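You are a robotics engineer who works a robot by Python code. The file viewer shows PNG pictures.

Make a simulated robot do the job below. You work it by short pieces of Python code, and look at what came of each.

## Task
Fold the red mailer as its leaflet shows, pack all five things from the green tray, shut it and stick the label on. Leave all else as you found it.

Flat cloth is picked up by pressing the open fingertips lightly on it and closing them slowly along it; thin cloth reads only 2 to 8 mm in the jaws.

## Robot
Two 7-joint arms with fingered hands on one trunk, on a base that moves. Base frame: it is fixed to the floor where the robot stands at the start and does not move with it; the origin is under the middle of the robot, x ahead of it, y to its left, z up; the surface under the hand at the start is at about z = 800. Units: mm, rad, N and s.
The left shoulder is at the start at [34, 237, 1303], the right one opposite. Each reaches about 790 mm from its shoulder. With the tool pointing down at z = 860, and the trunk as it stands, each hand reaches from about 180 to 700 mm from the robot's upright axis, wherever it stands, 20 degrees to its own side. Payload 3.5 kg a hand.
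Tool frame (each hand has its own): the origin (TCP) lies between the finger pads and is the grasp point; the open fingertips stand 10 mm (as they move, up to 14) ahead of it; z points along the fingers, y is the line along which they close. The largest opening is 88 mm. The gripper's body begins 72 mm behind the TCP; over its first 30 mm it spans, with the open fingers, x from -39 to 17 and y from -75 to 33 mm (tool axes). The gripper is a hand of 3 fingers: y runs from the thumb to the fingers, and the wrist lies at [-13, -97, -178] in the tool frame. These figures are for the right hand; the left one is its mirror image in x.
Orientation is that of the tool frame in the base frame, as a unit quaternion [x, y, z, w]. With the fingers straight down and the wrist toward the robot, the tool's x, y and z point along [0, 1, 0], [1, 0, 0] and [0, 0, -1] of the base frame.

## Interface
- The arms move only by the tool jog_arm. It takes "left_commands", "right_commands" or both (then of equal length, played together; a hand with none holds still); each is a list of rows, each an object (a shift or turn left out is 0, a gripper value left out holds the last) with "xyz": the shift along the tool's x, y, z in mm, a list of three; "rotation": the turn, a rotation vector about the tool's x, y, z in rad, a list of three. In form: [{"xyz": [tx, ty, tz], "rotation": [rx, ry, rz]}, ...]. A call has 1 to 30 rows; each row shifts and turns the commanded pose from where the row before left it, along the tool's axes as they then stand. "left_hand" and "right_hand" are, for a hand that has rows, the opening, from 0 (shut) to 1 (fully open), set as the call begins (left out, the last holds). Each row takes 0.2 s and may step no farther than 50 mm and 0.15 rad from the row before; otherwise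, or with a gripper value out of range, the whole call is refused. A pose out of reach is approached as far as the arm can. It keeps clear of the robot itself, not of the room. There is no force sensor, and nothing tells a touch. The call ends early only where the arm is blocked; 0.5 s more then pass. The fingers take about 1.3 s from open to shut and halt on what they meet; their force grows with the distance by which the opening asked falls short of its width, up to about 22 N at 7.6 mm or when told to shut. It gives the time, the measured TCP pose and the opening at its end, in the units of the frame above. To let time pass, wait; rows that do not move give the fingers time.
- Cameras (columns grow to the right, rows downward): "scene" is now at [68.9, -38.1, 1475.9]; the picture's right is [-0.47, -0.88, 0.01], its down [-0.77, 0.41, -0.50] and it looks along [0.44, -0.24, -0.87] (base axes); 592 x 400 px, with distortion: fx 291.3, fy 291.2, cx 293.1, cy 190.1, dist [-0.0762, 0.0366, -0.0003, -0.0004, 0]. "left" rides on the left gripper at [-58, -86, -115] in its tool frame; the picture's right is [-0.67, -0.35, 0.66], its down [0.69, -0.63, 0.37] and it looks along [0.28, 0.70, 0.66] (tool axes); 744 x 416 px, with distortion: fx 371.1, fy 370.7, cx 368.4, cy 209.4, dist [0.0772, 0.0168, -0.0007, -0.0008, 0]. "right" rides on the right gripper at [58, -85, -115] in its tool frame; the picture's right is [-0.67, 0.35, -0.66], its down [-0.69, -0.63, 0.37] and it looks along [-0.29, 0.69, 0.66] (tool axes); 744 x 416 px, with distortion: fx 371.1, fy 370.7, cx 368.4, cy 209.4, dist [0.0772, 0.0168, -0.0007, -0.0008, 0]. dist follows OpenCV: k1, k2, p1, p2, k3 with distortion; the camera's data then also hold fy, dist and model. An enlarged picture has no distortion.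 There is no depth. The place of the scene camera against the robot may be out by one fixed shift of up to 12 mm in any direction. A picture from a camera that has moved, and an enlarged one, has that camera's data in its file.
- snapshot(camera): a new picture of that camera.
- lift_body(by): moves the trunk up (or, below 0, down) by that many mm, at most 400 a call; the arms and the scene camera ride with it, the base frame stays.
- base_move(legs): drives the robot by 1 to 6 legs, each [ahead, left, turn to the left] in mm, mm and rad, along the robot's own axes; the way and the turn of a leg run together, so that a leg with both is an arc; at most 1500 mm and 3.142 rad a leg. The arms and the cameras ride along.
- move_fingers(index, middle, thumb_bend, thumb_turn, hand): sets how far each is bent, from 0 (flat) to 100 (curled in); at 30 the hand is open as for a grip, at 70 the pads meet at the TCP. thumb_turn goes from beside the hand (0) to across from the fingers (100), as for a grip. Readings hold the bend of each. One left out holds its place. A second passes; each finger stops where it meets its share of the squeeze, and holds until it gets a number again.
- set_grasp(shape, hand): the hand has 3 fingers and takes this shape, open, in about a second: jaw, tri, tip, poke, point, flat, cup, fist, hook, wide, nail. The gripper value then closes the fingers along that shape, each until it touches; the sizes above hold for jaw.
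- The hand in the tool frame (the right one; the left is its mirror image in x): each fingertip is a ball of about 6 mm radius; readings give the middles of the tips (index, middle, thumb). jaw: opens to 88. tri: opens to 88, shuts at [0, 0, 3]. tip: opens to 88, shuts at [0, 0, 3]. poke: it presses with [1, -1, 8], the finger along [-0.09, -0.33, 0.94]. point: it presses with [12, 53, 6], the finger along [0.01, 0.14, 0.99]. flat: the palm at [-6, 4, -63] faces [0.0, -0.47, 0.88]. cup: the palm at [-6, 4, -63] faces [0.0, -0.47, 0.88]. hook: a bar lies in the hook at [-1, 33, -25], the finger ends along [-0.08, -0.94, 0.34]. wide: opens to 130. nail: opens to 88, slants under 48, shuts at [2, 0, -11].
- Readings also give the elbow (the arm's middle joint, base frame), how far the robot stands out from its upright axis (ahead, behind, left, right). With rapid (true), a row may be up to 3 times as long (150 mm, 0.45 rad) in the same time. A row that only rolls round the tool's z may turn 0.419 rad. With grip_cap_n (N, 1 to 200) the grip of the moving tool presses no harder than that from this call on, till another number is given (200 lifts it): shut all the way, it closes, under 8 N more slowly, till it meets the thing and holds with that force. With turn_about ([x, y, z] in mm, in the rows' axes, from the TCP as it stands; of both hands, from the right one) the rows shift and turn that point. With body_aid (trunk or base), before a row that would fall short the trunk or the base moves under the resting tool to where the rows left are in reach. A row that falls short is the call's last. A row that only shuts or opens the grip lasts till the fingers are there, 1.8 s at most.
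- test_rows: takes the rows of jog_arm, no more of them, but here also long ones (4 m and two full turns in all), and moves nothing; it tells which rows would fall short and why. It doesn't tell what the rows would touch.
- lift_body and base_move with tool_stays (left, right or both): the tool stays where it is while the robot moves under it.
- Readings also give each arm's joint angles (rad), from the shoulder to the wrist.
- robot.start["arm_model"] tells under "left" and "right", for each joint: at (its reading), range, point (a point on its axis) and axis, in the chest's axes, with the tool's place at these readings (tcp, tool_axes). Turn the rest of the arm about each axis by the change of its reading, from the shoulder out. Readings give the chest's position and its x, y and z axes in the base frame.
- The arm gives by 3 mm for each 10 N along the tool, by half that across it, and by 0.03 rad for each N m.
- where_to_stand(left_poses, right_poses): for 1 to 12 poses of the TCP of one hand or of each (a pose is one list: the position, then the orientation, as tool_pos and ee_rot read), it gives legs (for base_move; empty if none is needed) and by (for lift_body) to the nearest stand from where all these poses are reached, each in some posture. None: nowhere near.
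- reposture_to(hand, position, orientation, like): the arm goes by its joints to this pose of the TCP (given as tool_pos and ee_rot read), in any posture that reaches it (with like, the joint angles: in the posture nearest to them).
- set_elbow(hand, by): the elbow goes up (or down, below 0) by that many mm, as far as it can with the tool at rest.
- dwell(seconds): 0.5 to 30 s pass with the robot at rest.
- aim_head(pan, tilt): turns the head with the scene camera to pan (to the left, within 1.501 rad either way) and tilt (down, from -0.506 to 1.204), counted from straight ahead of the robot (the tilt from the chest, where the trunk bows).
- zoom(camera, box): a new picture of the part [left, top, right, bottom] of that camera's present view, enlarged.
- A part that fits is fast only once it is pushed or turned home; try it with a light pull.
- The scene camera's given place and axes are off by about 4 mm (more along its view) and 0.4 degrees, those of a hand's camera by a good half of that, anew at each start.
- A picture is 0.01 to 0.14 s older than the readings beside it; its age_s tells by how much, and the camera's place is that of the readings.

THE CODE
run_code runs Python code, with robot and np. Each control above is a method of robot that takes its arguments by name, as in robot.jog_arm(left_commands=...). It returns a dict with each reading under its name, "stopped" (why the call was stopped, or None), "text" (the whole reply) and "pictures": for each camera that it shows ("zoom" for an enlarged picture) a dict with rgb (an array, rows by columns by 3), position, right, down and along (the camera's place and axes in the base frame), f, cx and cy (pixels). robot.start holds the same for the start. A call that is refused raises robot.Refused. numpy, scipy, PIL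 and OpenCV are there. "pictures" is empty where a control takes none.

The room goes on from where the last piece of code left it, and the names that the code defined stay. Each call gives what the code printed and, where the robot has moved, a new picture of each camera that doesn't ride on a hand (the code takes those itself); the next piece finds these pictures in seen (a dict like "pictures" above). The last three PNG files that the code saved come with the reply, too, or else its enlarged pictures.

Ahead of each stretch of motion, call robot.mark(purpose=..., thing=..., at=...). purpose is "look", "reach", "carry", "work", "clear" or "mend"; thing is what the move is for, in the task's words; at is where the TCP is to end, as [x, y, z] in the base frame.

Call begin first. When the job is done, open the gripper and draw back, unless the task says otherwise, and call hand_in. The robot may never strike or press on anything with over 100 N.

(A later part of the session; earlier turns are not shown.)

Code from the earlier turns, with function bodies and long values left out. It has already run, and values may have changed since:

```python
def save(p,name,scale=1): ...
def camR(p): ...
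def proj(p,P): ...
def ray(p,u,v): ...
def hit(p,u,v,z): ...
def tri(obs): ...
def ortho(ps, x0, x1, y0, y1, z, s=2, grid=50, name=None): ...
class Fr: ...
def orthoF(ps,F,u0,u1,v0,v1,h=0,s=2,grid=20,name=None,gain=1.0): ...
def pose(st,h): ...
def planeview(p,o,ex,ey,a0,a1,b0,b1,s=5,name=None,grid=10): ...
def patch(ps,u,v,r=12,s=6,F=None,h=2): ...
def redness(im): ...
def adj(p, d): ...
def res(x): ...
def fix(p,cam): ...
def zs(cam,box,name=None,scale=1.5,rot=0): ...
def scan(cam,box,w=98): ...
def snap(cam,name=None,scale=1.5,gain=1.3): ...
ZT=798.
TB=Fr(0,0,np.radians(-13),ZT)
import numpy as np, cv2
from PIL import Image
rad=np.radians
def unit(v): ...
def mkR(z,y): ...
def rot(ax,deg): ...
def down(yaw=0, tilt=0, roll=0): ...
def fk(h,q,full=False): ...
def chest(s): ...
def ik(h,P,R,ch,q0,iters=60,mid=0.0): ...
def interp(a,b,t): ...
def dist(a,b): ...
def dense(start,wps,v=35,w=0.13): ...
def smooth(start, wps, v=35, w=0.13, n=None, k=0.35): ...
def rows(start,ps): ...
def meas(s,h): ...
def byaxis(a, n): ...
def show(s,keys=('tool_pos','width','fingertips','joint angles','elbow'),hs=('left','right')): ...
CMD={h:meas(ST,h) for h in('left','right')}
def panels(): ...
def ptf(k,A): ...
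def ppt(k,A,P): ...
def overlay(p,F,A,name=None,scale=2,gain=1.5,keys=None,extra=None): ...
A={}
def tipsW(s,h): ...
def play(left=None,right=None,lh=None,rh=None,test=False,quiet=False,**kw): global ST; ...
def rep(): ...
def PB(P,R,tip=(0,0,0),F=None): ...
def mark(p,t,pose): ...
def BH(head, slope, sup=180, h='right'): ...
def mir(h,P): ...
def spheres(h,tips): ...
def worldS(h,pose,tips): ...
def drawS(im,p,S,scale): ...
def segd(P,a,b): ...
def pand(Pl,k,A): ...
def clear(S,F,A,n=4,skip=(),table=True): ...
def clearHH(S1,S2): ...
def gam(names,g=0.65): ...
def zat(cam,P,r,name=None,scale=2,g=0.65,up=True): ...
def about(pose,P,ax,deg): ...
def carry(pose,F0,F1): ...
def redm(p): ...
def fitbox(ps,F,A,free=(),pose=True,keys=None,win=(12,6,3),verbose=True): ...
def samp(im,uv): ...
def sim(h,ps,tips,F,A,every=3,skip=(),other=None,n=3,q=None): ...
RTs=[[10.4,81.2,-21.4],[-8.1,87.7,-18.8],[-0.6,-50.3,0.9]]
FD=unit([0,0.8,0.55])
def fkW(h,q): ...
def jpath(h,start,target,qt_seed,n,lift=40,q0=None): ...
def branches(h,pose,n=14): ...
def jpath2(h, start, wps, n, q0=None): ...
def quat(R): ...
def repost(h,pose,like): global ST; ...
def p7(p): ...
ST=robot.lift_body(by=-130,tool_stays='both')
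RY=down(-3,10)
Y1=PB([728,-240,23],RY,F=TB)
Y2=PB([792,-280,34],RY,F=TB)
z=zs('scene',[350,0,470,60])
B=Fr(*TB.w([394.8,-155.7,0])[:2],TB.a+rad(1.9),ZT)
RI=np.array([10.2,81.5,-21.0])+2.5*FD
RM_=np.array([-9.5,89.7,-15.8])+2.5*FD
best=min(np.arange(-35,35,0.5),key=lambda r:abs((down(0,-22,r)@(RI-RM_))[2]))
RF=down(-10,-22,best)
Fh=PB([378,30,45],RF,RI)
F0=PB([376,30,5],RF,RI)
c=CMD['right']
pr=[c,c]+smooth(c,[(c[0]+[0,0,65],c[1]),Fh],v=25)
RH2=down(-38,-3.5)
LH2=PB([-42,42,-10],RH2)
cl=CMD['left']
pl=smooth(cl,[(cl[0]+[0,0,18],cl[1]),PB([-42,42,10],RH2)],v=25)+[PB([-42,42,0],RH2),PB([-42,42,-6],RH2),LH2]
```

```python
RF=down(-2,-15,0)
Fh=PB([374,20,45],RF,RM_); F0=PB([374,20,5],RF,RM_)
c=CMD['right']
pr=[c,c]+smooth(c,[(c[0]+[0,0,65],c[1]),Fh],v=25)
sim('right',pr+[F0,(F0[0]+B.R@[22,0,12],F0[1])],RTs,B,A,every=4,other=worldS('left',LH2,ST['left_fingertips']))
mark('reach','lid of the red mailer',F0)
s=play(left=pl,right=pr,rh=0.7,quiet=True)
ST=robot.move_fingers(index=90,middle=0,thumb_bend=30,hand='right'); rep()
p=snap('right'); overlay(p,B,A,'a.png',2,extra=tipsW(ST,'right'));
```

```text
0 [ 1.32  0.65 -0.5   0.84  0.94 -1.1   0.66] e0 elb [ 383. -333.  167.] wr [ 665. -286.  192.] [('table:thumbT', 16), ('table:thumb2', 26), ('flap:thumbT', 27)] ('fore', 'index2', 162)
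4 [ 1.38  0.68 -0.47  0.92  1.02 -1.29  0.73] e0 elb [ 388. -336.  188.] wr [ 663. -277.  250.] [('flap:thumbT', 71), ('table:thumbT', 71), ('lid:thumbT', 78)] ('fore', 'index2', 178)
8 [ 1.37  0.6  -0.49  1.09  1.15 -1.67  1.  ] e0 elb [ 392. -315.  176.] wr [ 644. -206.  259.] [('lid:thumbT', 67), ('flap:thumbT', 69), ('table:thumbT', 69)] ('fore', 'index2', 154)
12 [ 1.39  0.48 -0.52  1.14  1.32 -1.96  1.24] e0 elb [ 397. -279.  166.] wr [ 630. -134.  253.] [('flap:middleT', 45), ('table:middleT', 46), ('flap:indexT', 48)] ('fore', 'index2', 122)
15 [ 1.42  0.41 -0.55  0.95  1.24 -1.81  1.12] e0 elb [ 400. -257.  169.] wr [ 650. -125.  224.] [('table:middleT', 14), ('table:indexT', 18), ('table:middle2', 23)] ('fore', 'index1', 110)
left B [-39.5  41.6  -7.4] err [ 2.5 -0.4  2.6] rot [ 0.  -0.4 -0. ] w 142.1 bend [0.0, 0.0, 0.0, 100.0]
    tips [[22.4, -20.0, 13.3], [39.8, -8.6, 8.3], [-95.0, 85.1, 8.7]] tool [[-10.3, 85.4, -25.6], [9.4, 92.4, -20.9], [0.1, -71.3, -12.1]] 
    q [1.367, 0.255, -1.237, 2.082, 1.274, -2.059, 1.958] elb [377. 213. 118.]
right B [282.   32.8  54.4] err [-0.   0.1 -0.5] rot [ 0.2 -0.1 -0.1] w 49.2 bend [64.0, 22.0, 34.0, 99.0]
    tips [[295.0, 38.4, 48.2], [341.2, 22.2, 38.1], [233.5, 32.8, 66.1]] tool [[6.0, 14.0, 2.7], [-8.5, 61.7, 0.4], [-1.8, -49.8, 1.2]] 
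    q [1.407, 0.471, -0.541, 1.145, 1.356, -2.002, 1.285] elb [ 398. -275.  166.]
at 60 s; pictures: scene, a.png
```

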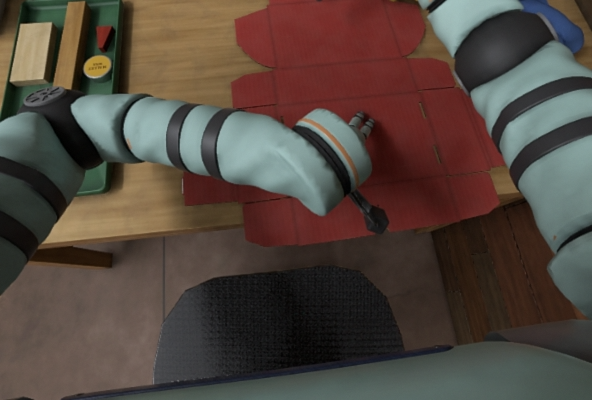

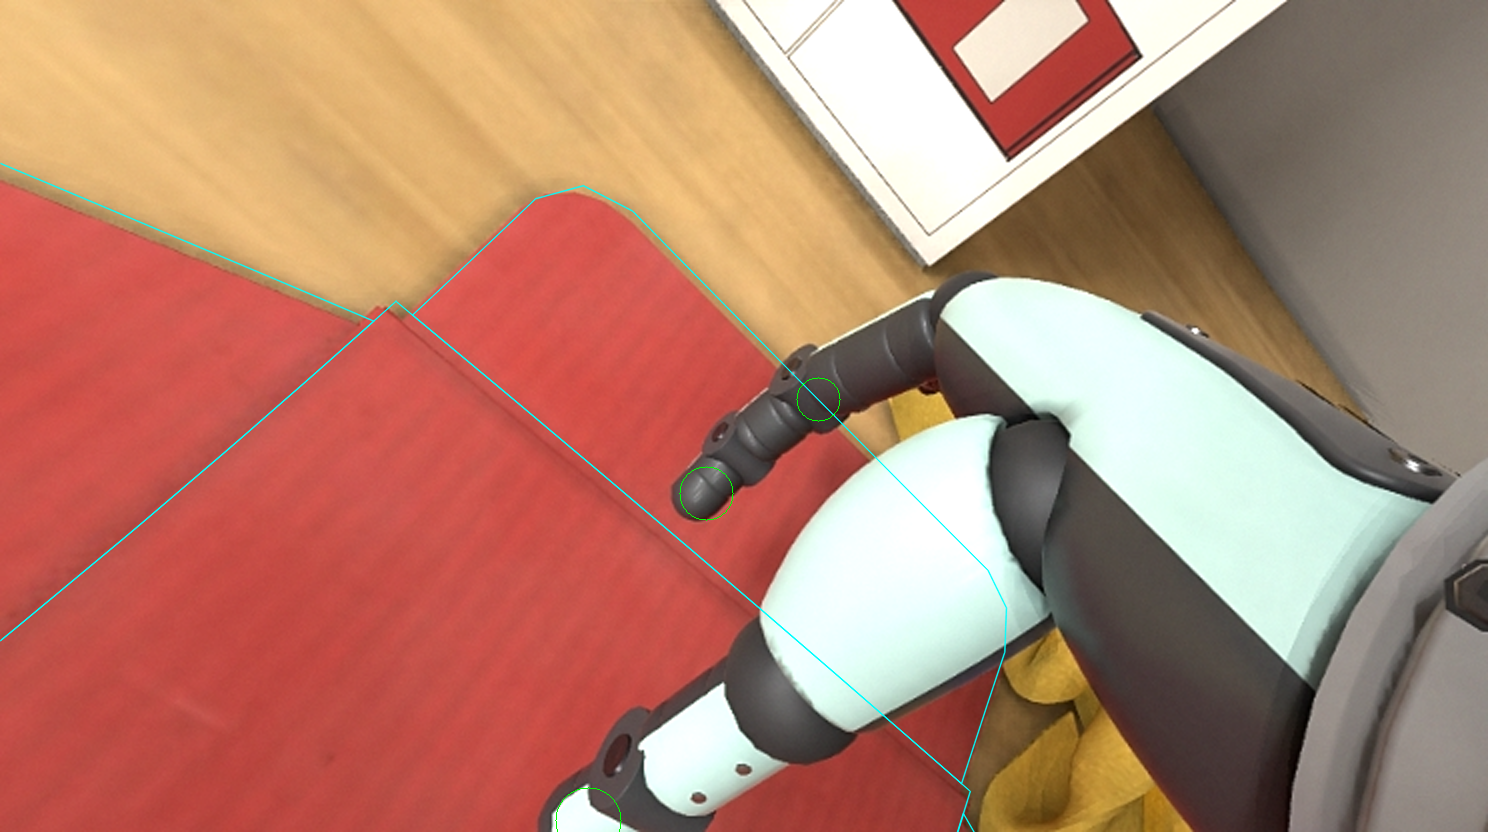

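```python
TRr=scan('right',[0,60,460,300],w=200)
zsn=zs('scene',[170,0,520,260])
Bf,Af=fitbox(TRr+[zsn],B,A,free=('flap','wingL'),win=(6,3))
Bf2,Af2=fitbox(TRr,B,A,free=('flap','wingL'),win=(6,3))
zs('right',[170,80,340,175],'a.png',2); gam('a',0.9)
p=snap('right'); overlay(p,Bf2,Af2,'b.png',2,gain=1.1);
```

```text
fit n 277 med 0.73 TB [ 396.2 -155.2] ang 1.95 {'flap': np.float64(-4.7), 'wingL': np.float64(1.1)}
fit n 50 med 0.09 TB [ 392.4 -155.9] ang 2.01 {'flap': np.float64(-0.3), 'wingL': np.float64(-1.6)}
at 60 s; pictures: a.png, b.png
```

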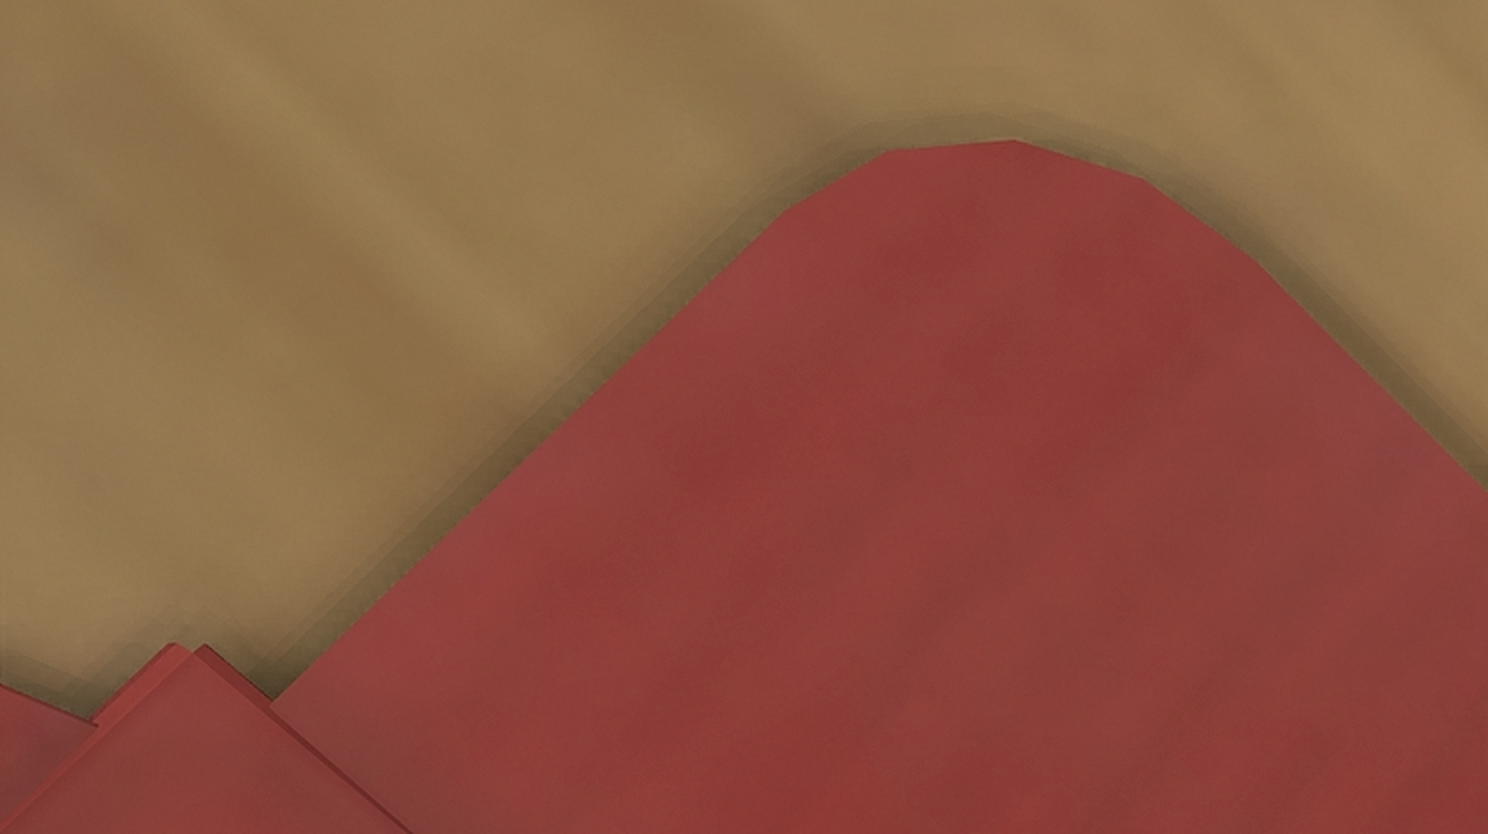

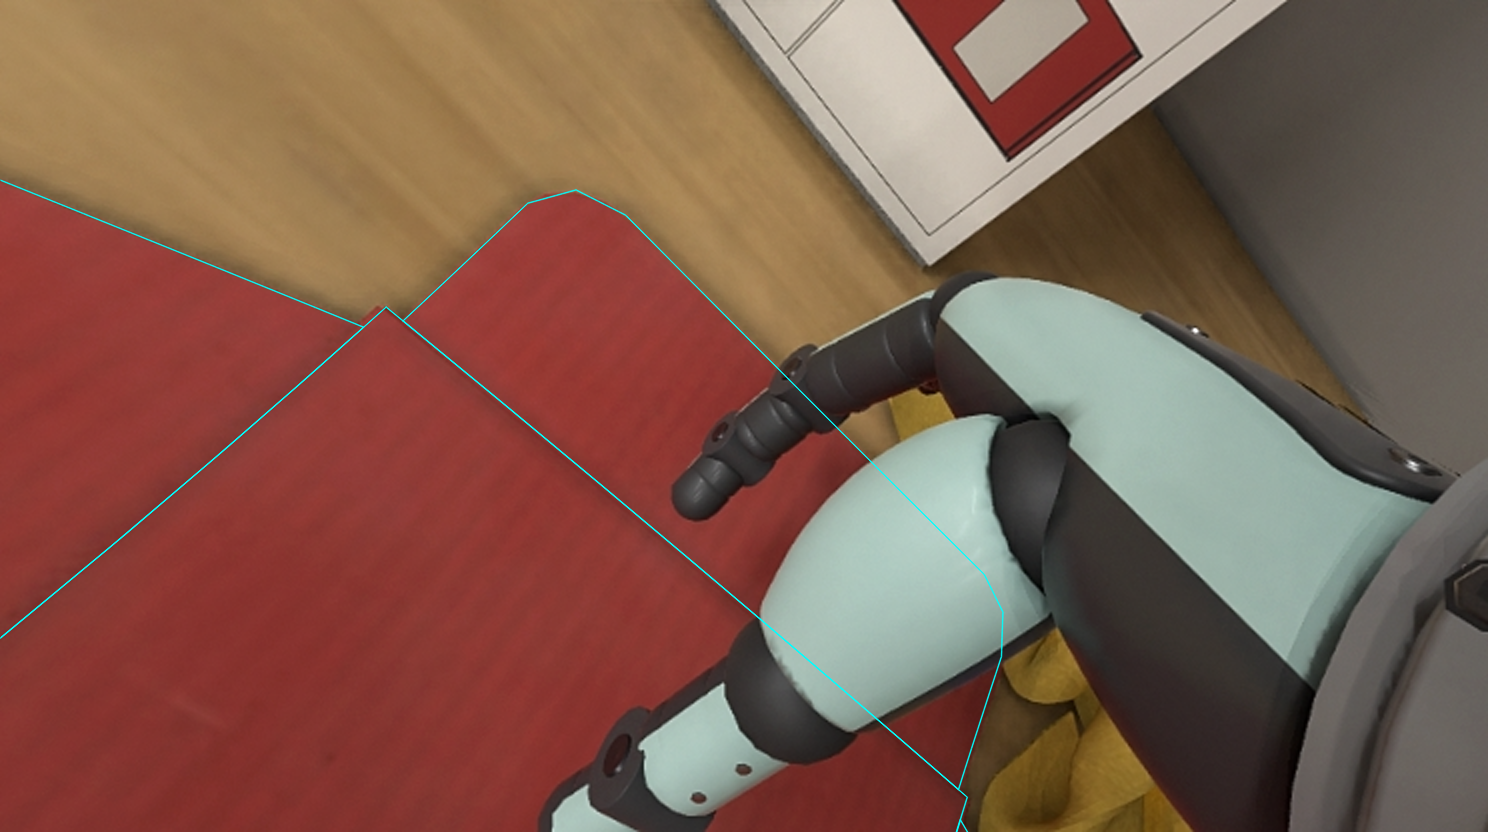

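```python
ST=robot.dwell(seconds=0.6); rep()
```

```text
left B [-39.5  41.6  -7.4] err [ 2.5 -0.4  2.6] rot [ 0.  -0.4 -0. ] w 142.1 bend [0.0, 0.0, 0.0, 100.0]
    tips [[22.4, -20.0, 13.3], [39.8, -8.6, 8.3], [-95.0, 85.1, 8.7]] tool [[-10.3, 85.4, -25.6], [9.4, 92.4, -20.9], [0.1, -71.3, -12.1]] 
    q [1.367, 0.255, -1.237, 2.082, 1.274, -2.059, 1.958] elb [377. 213. 118.]
right B [282.4  32.6  54.7] err [ 0.3 -0.1 -0.2] rot [ 0.3 -0.1  0. ] w 36.3 bend [74.0, 12.0, 34.0, 99.0]
    tips [[283.8, 37.3, 56.9], [355.9, 21.3, 41.8], [233.9, 32.4, 66.4]] tool [[4.8, 0.7, -2.4], [-8.8, 74.7, -6.6], [-1.8, -49.8, 1.2]] 
    q [1.407, 0.471, -0.541, 1.143, 1.358, -2.002, 1.283] elb [ 398. -275.  166.]
at 60 s; pictures: scene
```

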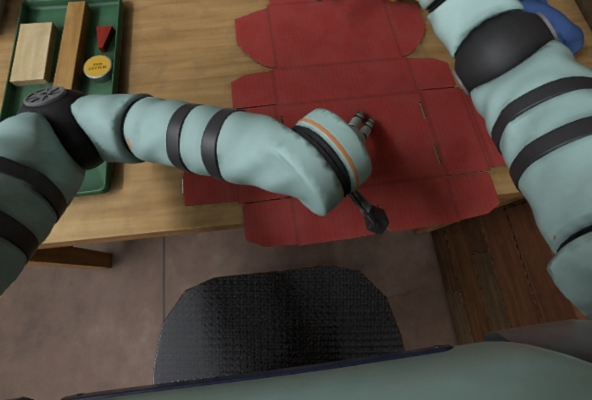

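```python
F0=PB([375,20,5],RF,RM_); mark('reach','lid of the red mailer',F0)
c=CMD['right']
s=play(right=[interp(c,F0,t) for t in(.1,.25,.42,.6,.75,.87,.95,1,1)])
```

```text
left B [-39.5  41.6  -7.4] err [ 2.5 -0.4  2.6] rot [ 0.  -0.4 -0. ] w 142.1 bend [0.0, 0.0, 0.0, 100.0]
    tips [[22.4, -20.0, 13.3], [39.1, -8.6, 7.6], [-95.0, 85.1, 8.7]] tool [[-10.3, 85.4, -25.6], [9.0, 91.8, -20.2], [0.1, -71.3, -12.1]] 
    q [1.367, 0.255, -1.237, 2.082, 1.272, -2.058, 1.958] elb [377. 213. 118.]
right B [284.3  33.2  13.8] err [ 1.2  0.5 -1.1] rot [ 0.2 -0.1 -0.1] w 28.2 bend [84.0, 0.0, 34.0, 99.0]
    tips [[276.6, 37.8, 36.8], [375.4, 22.1, 7.2], [235.8, 33.1, 25.5]] tool [[4.4, -13.5, -20.2], [-7.7, 90.1, -17.2], [-1.8, -49.8, 1.2]] 
    q [1.353, 0.452, -0.565, 1.115, 1.271, -1.885, 1.223] elb [ 389. -277.  149.]
at 63 s; pictures: scene
```

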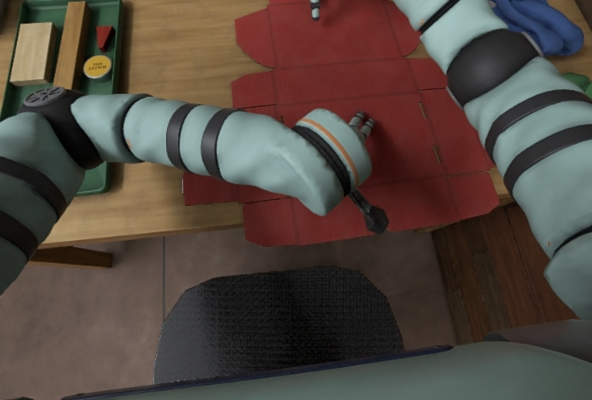

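```python
mark('work','lid of the red mailer',F0)
ST=robot.move_fingers(middle=66,hand='right'); rep()
p=snap('right'); overlay(p,Bf2,{},'a.png',2,gain=1.1,extra=tipsW(ST,'right'))
zat('right',tipsW(ST,'right')[1],30,'b.png',1.5,g=0.9);
```

```text
left B [-39.6  41.7  -7.4] err [ 2.4 -0.3  2.6] rot [ 0.  -0.4 -0. ] w 142.1 bend [0.0, 0.0, 0.0, 100.0]
    tips [[22.3, -19.9, 13.3], [39.0, -8.5, 7.6], [-95.1, 85.2, 8.7]] tool [[-10.3, 85.4, -25.6], [9.0, 91.8, -20.2], [0.1, -71.3, -12.1]] 
    q [1.367, 0.255, -1.237, 2.082, 1.272, -2.058, 1.958] elb [377. 213. 118.]
right B [285.4  33.2  14.6] err [ 2.4  0.5 -0.3] rot [ 0.1 -0.7  0.2] w 32.1 bend [88.0, 1.0, 34.0, 99.0]
    tips [[279.3, 38.1, 45.7], [371.2, 21.5, 4.8], [236.8, 32.9, 25.8]] tool [[4.8, -13.7, -28.6], [-8.9, 85.9, -11.8], [-1.8, -49.8, 1.2]] 
    q [1.353, 0.454, -0.567, 1.122, 1.264, -1.88, 1.223] elb [ 390. -276.  147.]
at 64 s; pictures: scene, a.png, b.png
```

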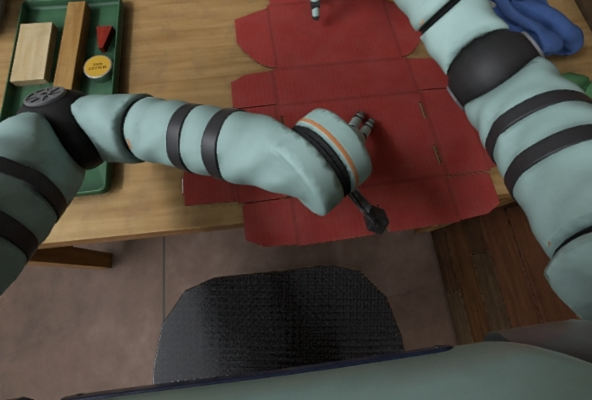

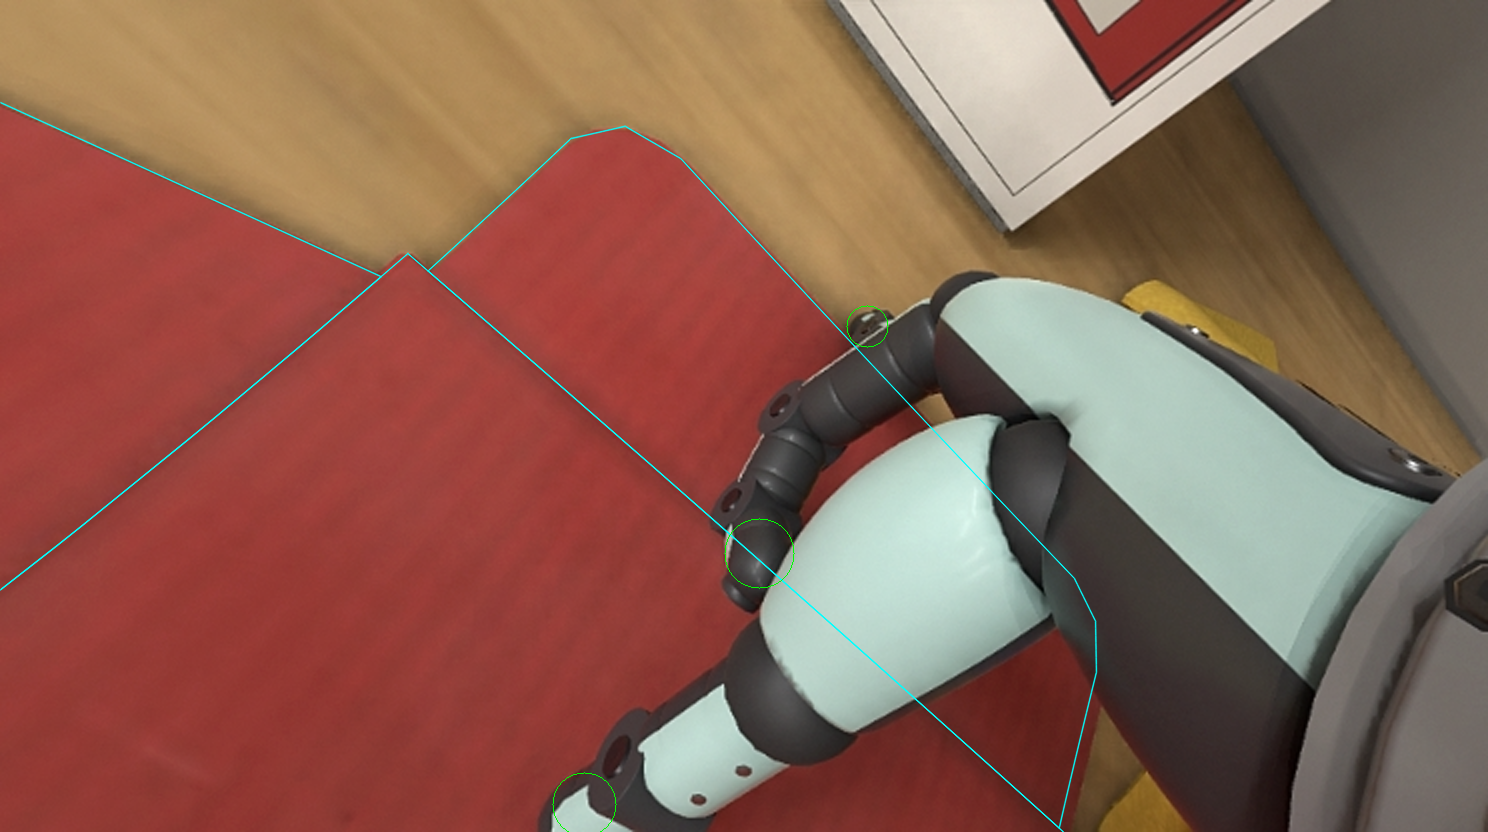

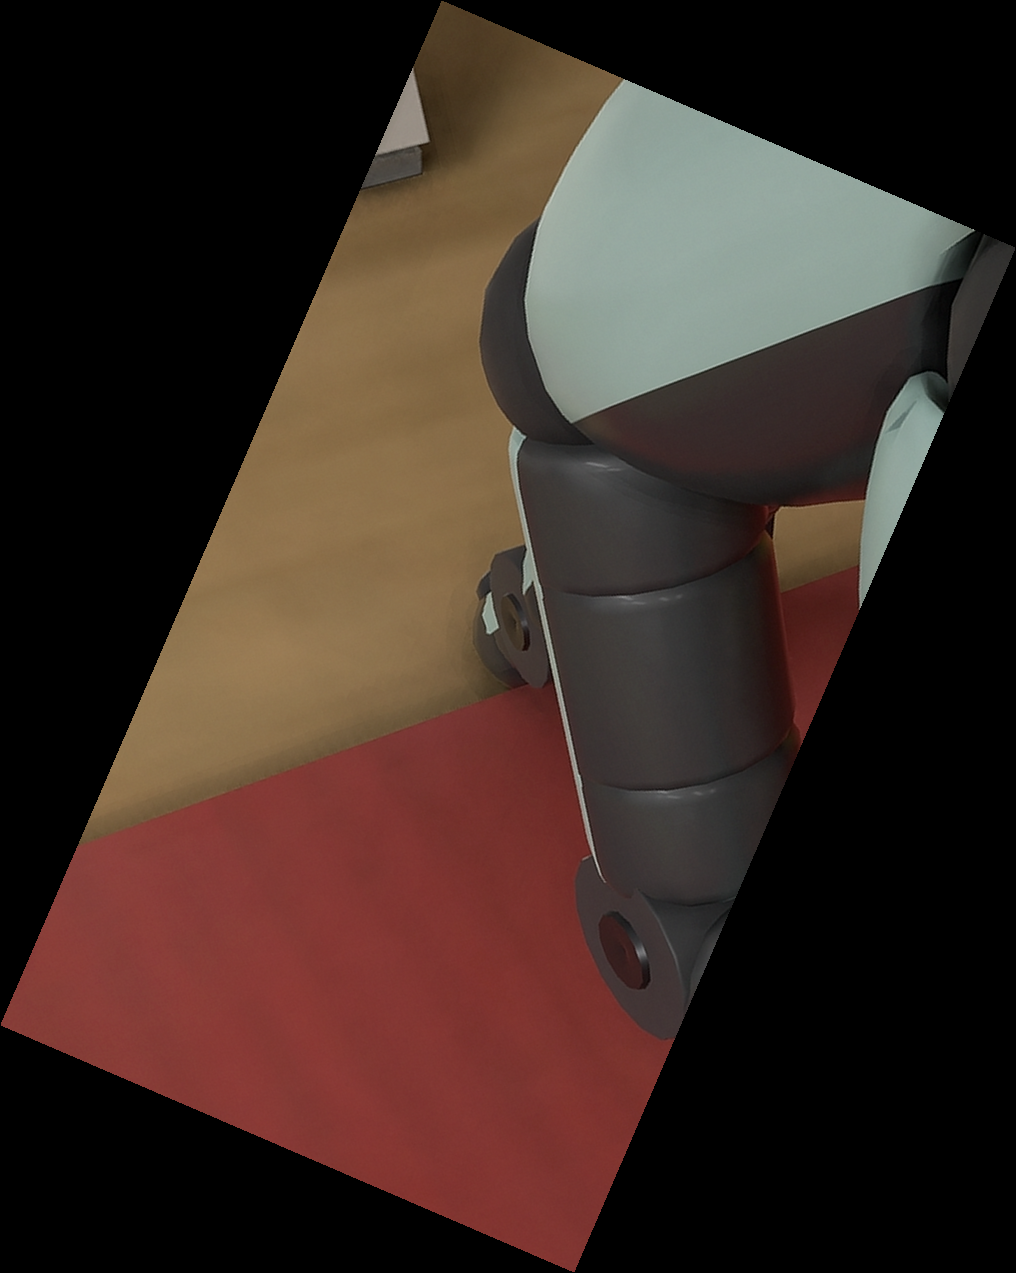

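```python
def sh(pose,d,F=None): return (pose[0]+(F or B).R@np.asarray(d,float),pose[1])
c=CMD['right']
pr=[sh(c,d) for d in([-2,0,1],[-4,0,2],[-4,0,3],[-3,0,4.5],[-2,0,6],[-1,0,7.5],[0.5,0,9],[2,0,10.5],[3.5,0,12],[5,0,13.5],[6,0,15])]
mark('work','lid of the red mailer',pr[-1])
s=play(right=pr)
p=snap('right'); overlay(p,Bf2,{},'a.png',2,gain=1.1,extra=tipsW(ST,'right'))
zat('right',tipsW(ST,'right')[1],30,'b.png',1.5,g=0.9);
```

```text
left B [-39.7  41.5  -5.3] err [ 2.3 -0.5  4.7] rot [-0.5 -1.1 -0.1] w 137.6 bend [0.0, 0.0, 0.0, 100.0]
    tips [[17.9, -17.0, 12.3], [37.5, -7.2, 8.2], [-95.4, 85.1, 9.7]] tool [[-10.5, 80.6, -21.0], [9.3, 90.1, -17.2], [0.1, -71.3, -12.1]] 
    q [1.367, 0.255, -1.239, 2.087, 1.26, -2.058, 1.96] elb [378. 214. 120.]
right B [288.8  32.4  29.6] err [-0.2 -0.3 -0.3] rot [ 0.2  0.1 -0.1] w 34.6 bend [90.0, 5.0, 34.0, 99.0]
    tips [[284.5, 36.5, 64.8], [369.8, 20.9, 16.6], [240.4, 32.4, 41.4]] tool [[4.0, -13.4, -32.8], [-8.6, 81.9, -8.6], [-1.8, -49.8, 1.2]] 
    q [1.389, 0.45, -0.555, 1.086, 1.292, -1.906, 1.216] elb [ 395. -273.  158.]
at 67 s; pictures: scene, a.png, b.png
```

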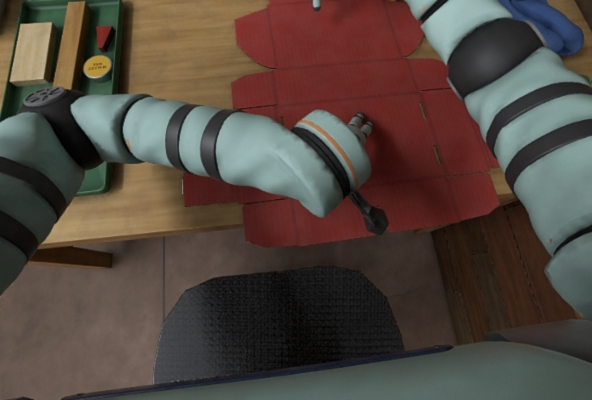

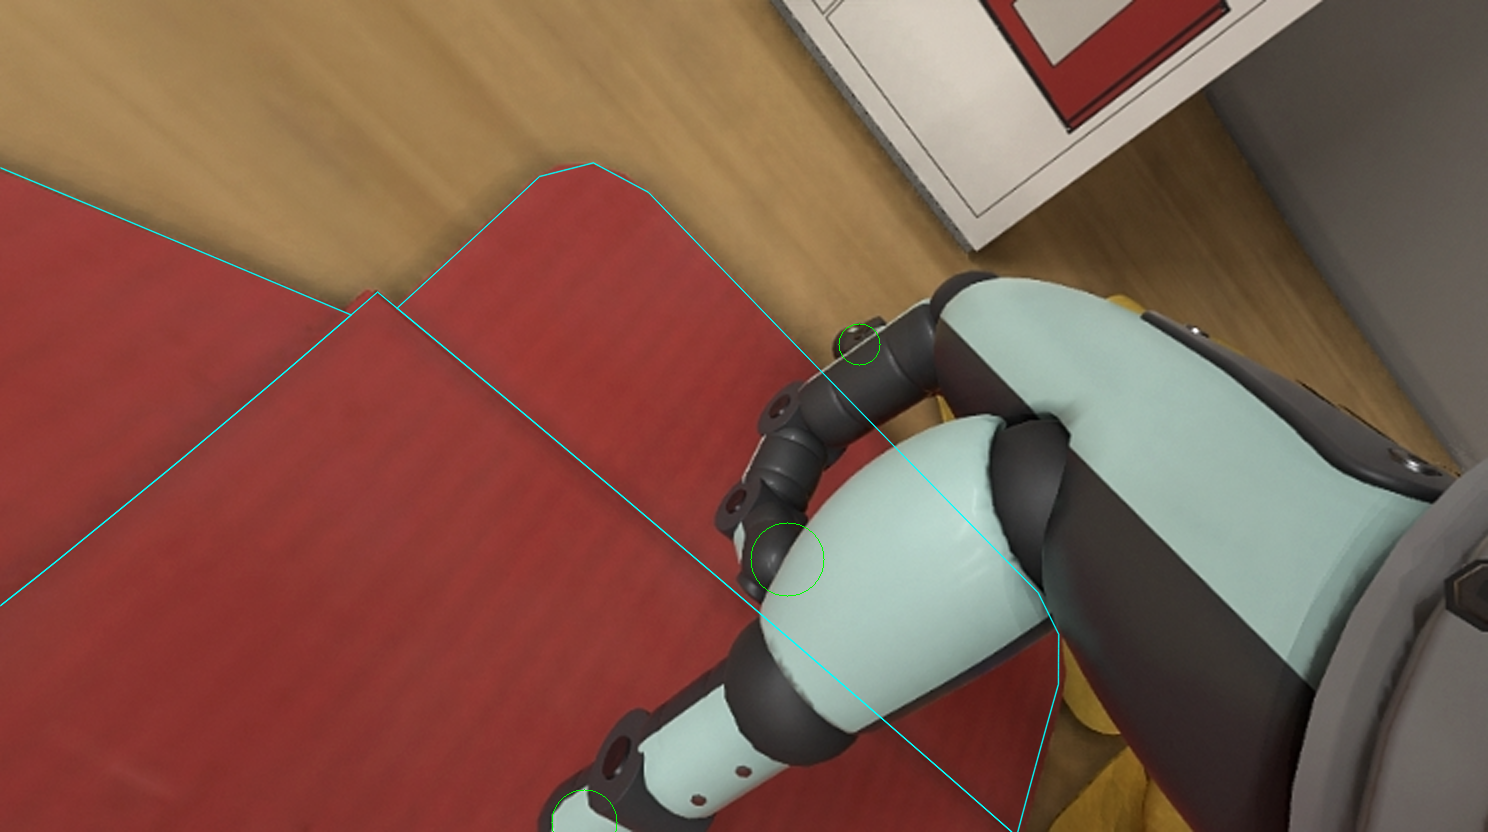

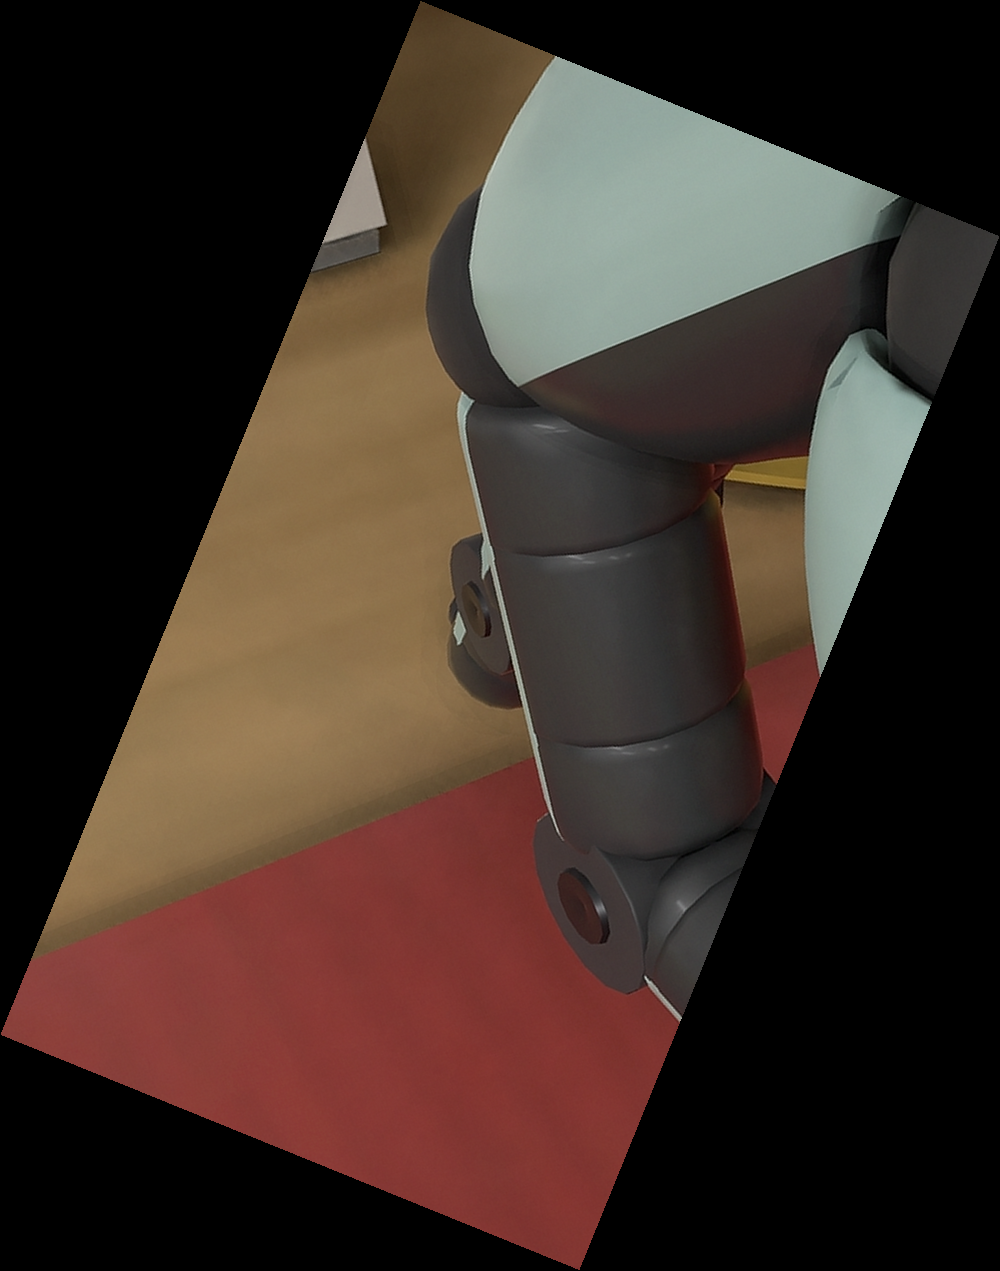

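```python
c=CMD['right']
pr=[sh(c,d) for d in([2,0,-4],[3,0,-8],[3,0,-10.3],[1,0,-10.3],[-1.5,0,-10.3],[-4,0,-10.3],[-6,0,-10])]
for h_ in(1,2.5,4,6,8,10.5,13,16,19):
    pr.append(sh(c,[-6.3-(67-np.sqrt(67**2-h_**2)),0,-10+h_]))
mark('mend','lid of the red mailer',pr[-1])
s=play(right=pr)
p=snap('right'); overlay(p,Bf2,{},'a.png',2,gain=1.1,extra=tipsW(ST,'right'))
zat('right',tipsW(ST,'right')[1],30,'b.png',1.5,g=0.9);
```

```text
left B [-39.8  41.4  -5.2] err [ 2.2 -0.6  4.8] rot [-0.4 -1.2 -0.1] w 137.6 bend [0.0, 0.0, 0.0, 100.0]
    tips [[17.8, -17.1, 12.5], [37.3, -7.2, 8.4], [-95.5, 85.0, 9.8]] tool [[-10.5, 80.6, -21.0], [9.3, 90.1, -17.2], [0.1, -71.3, -12.1]] 
    q [1.367, 0.257, -1.239, 2.089, 1.258, -2.058, 1.96] elb [378. 214. 120.]
right B [280.3  32.7  37.2] err [ 0.3 -0.  -1.7] rot [ 0.2  0.1 -0.1] w 34.6 bend [90.0, 6.0, 34.0, 99.0]
    tips [[276.0, 36.7, 72.4], [359.5, 21.2, 23.1], [231.9, 32.6, 49.0]] tool [[4.0, -13.4, -32.8], [-8.6, 80.5, -7.1], [-1.8, -49.8, 1.2]] 
    q [1.375, 0.466, -0.545, 1.155, 1.326, -1.969, 1.271] elb [ 392. -278.  160.]
at 70 s; pictures: scene, a.png, b.png
```

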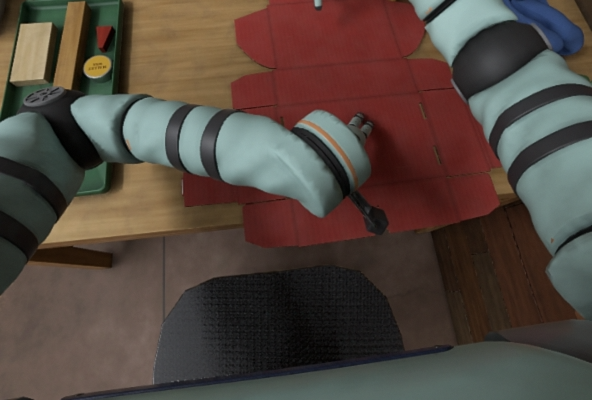

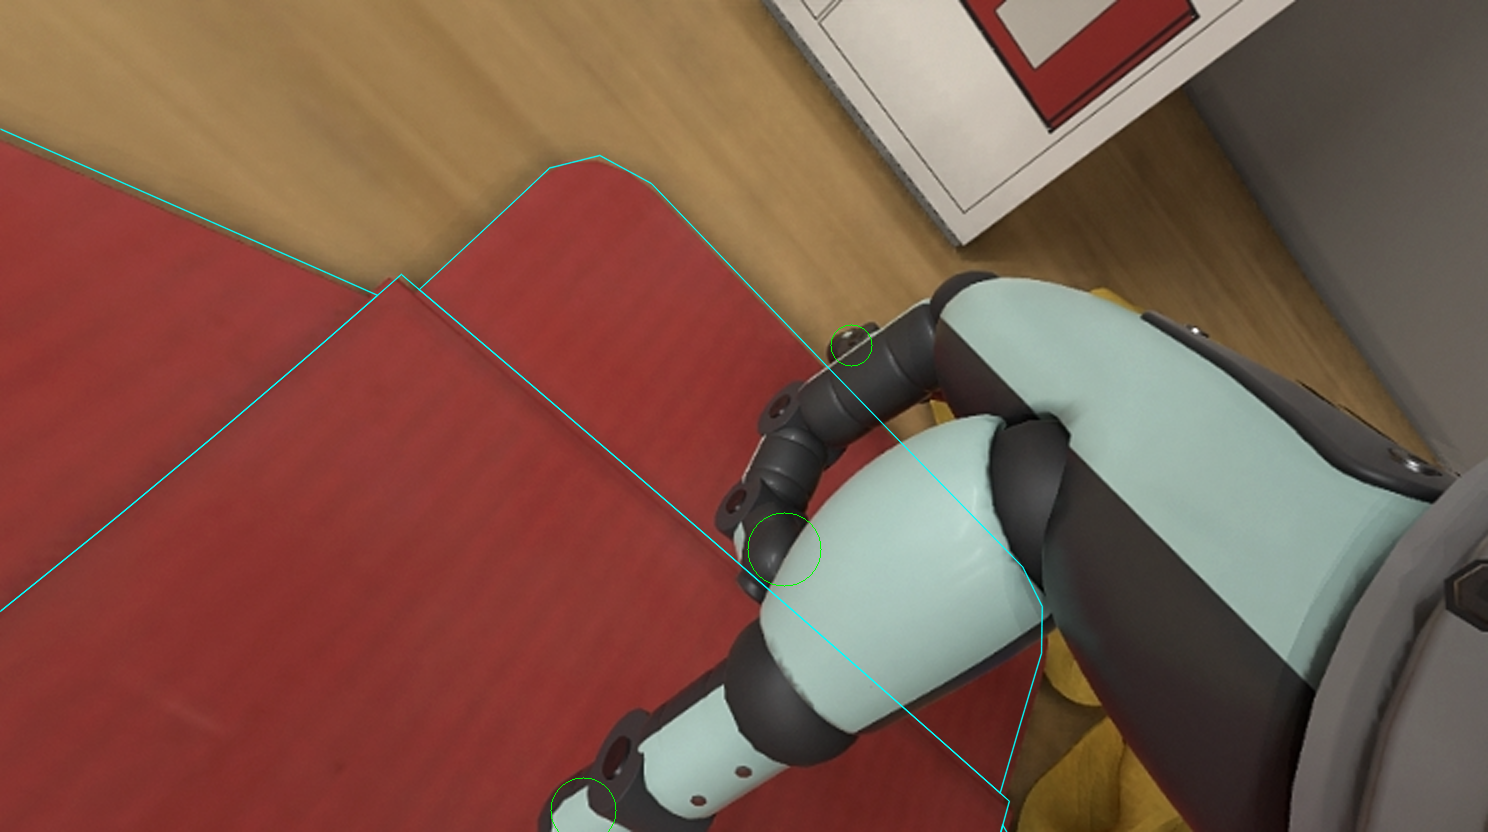

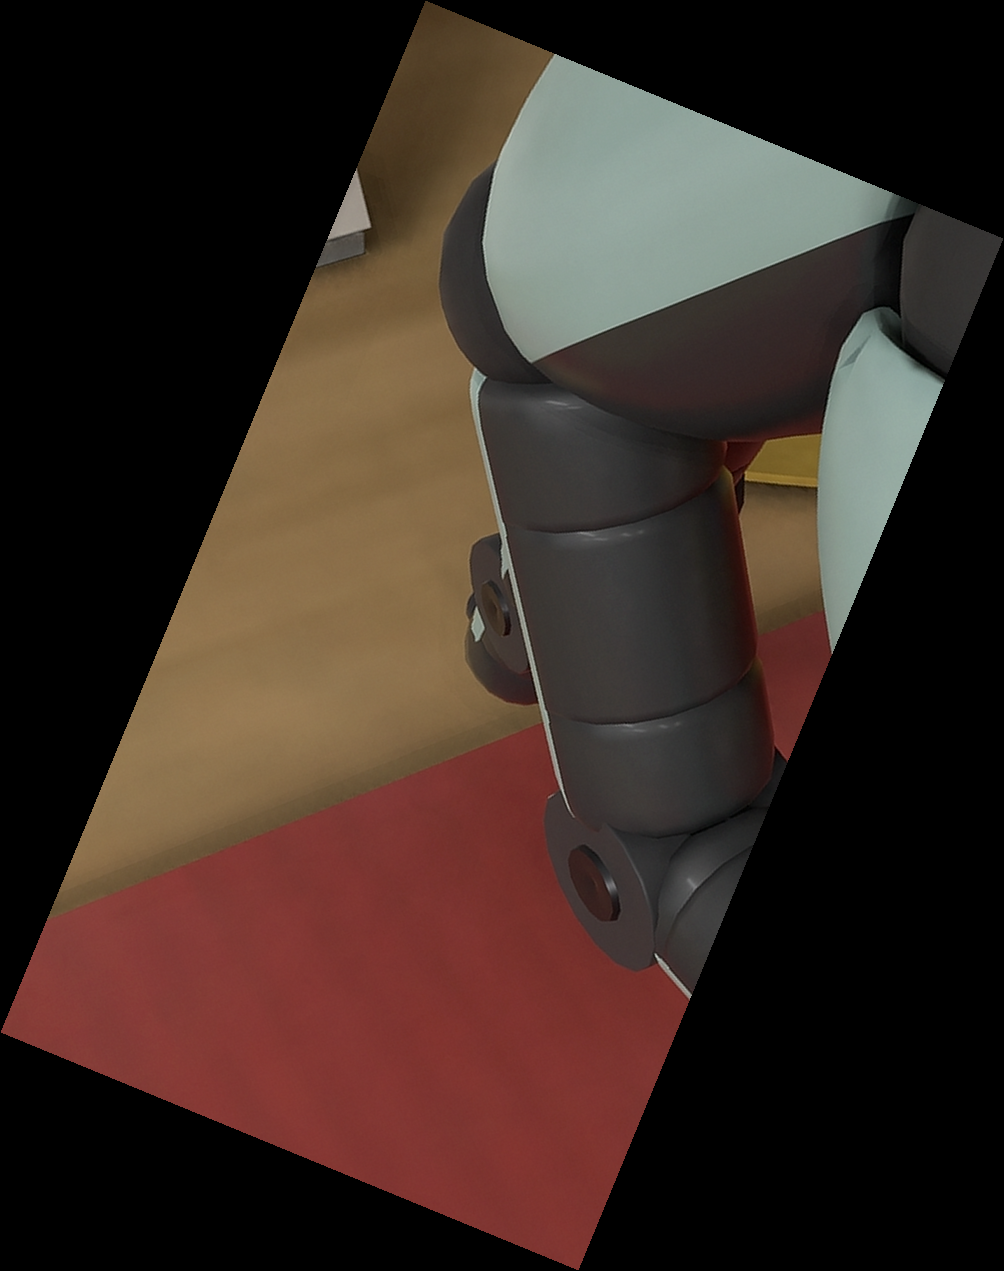

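```python
RT=np.array([-8.6,81.0,-7.8])
P1=PB([375,-8,7.4],RF,RT); P2=(P1[0]+TB.R@[-81,0,0],P1[1])
c=CMD['right']
pr=smooth(c,[PB([376,-8,20],RF,RT),P1],v=14,n=5)
pr2=smooth(P1,[P2],n=10)
BT=Fr(*TB.w([319,-156,0])[:2],TB.a+rad(1.5),ZT)
LT=np.array([9.3,90,-16.1])
LP=PB([-68,35,35],down(-75,-12),LT,BT); cl=CMD['left']
pl=smooth(cl,[(cl[0]+[0,0,28],cl[1])],n=4)+smooth((cl[0]+[0,0,28],cl[1]),[LP],n=11)
play(left=pl,right=pr+pr2,test=True); sim('left',pl,ST['left_fingertips'],B,A,every=4);
```

```text
left hand would fall short: row 14, 15 (row 14: the arm would meet the robot's body; short by 16.0 mm and 0.07 rad; the last pose is in reach with the trunk moved by 50.0 mm; with body_aid the robot looks for a place from which the rows are in reach)
left fingertips at the last pose, as now bent (base frame): [[197.0, -169.0, 840.0], [217.0, -176.0, 835.0], [198.0, -18.0, 864.0]]
right fingertips at the last pose, as now bent (base frame): [[557.0, -271.0, 853.0], [637.0, -303.0, 804.0], [514.0, -267.0, 830.0]]
0 [ 1.37  0.25 -1.23  2.07  1.28 -2.06  1.96] e0 elb [381. 211. 119.] wr [290. -54. 179.] [('base:middleT', -3), ('table:middleT', -1), ('base:indexT', 1)] 
4 [ 1.42  0.26 -1.2   2.12  1.39 -2.11  1.98] e0 elb [388. 210. 134.] wr [285. -49. 203.] [('base:middleT', 20), ('table:middleT', 22), ('base:indexT', 24)] 
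8 [ 1.42  0.31 -1.2   2.3   1.51 -2.1   1.87] e0 elb [391. 225. 138.] wr [254. -15. 216.] [('base:middleT', 23), ('table:middleT', 25), ('base:indexT', 27)] 
12 [ 1.44  0.32 -1.21  2.46  1.64 -2.09  1.77] e0 elb [393. 228. 143.] wr [223.  13. 228.] [('front:middleT', 25), ('table:middleT', 27), ('front:indexT', 30)] 
14 [ 1.4   0.29 -1.18  2.48  1.71 -2.15  1.74] e4 elb [388. 221. 132.] wr [214.  16. 232.] [('front:middleT', 26), ('front:middle2', 34), ('front:indexT', 34)]
at 70 s; pictures: scene
```

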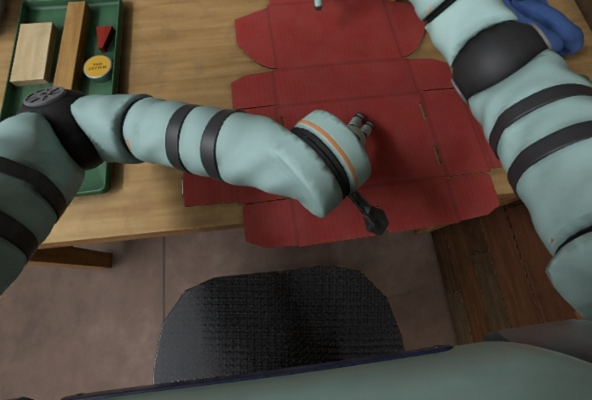

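```python
mark('work','red mailer',P2)
Pm=interp(P1,P2,0.45)
pl=smooth(cl,[(cl[0]+[0,0,24],cl[1])],n=4)
before=snap('right')
s=play(left=pl,right=pr+smooth(P1,[Pm],n=5))
p=snap('right','a.png')
a=orthoF(before,TB,640,900,-420,-60,h=3,s=2,grid=0,gain=1.3); b=orthoF(p,TB,640,900,-420,-60,h=3,s=2,grid=0,gain=1.3); Image.fromarray(np.hstack([a,b])).save('b.png')
```

```text
left B [-40.8  41.8  15.1] err [ 1.2 -0.2  1.1] rot [ 0.1 -0.1 -0.2] w 137.6 bend [0.0, 0.0, 0.0, 100.0]
    tips [[17.0, -17.0, 31.1], [36.5, -7.2, 26.8], [-96.1, 85.3, 31.5]] tool [[-10.5, 80.6, -21.0], [9.3, 90.1, -17.2], [0.1, -71.3, -12.1]] 
    q [1.421, 0.257, -1.201, 2.101, 1.368, -2.107, 2.004] elb [387. 205. 139.]
right B [258.6   3.9  20. ] err [-0.  -0.7 -0.8] rot [ 0.  -0.4 -0. ] w 34.6 bend [90.0, 6.0, 34.0, 99.0]
    tips [[254.1, 8.0, 55.1], [338.1, -7.4, 6.0], [210.1, 3.8, 31.4]] tool [[4.0, -13.4, -32.8], [-8.5, 80.8, -6.6], [-1.8, -49.8, 1.2]] 
    q [1.26, 0.545, -0.527, 1.319, 1.346, -1.993, 1.304] elb [ 377. -312.  131.]
at 72 s; pictures: scene, a.png, b.png
```

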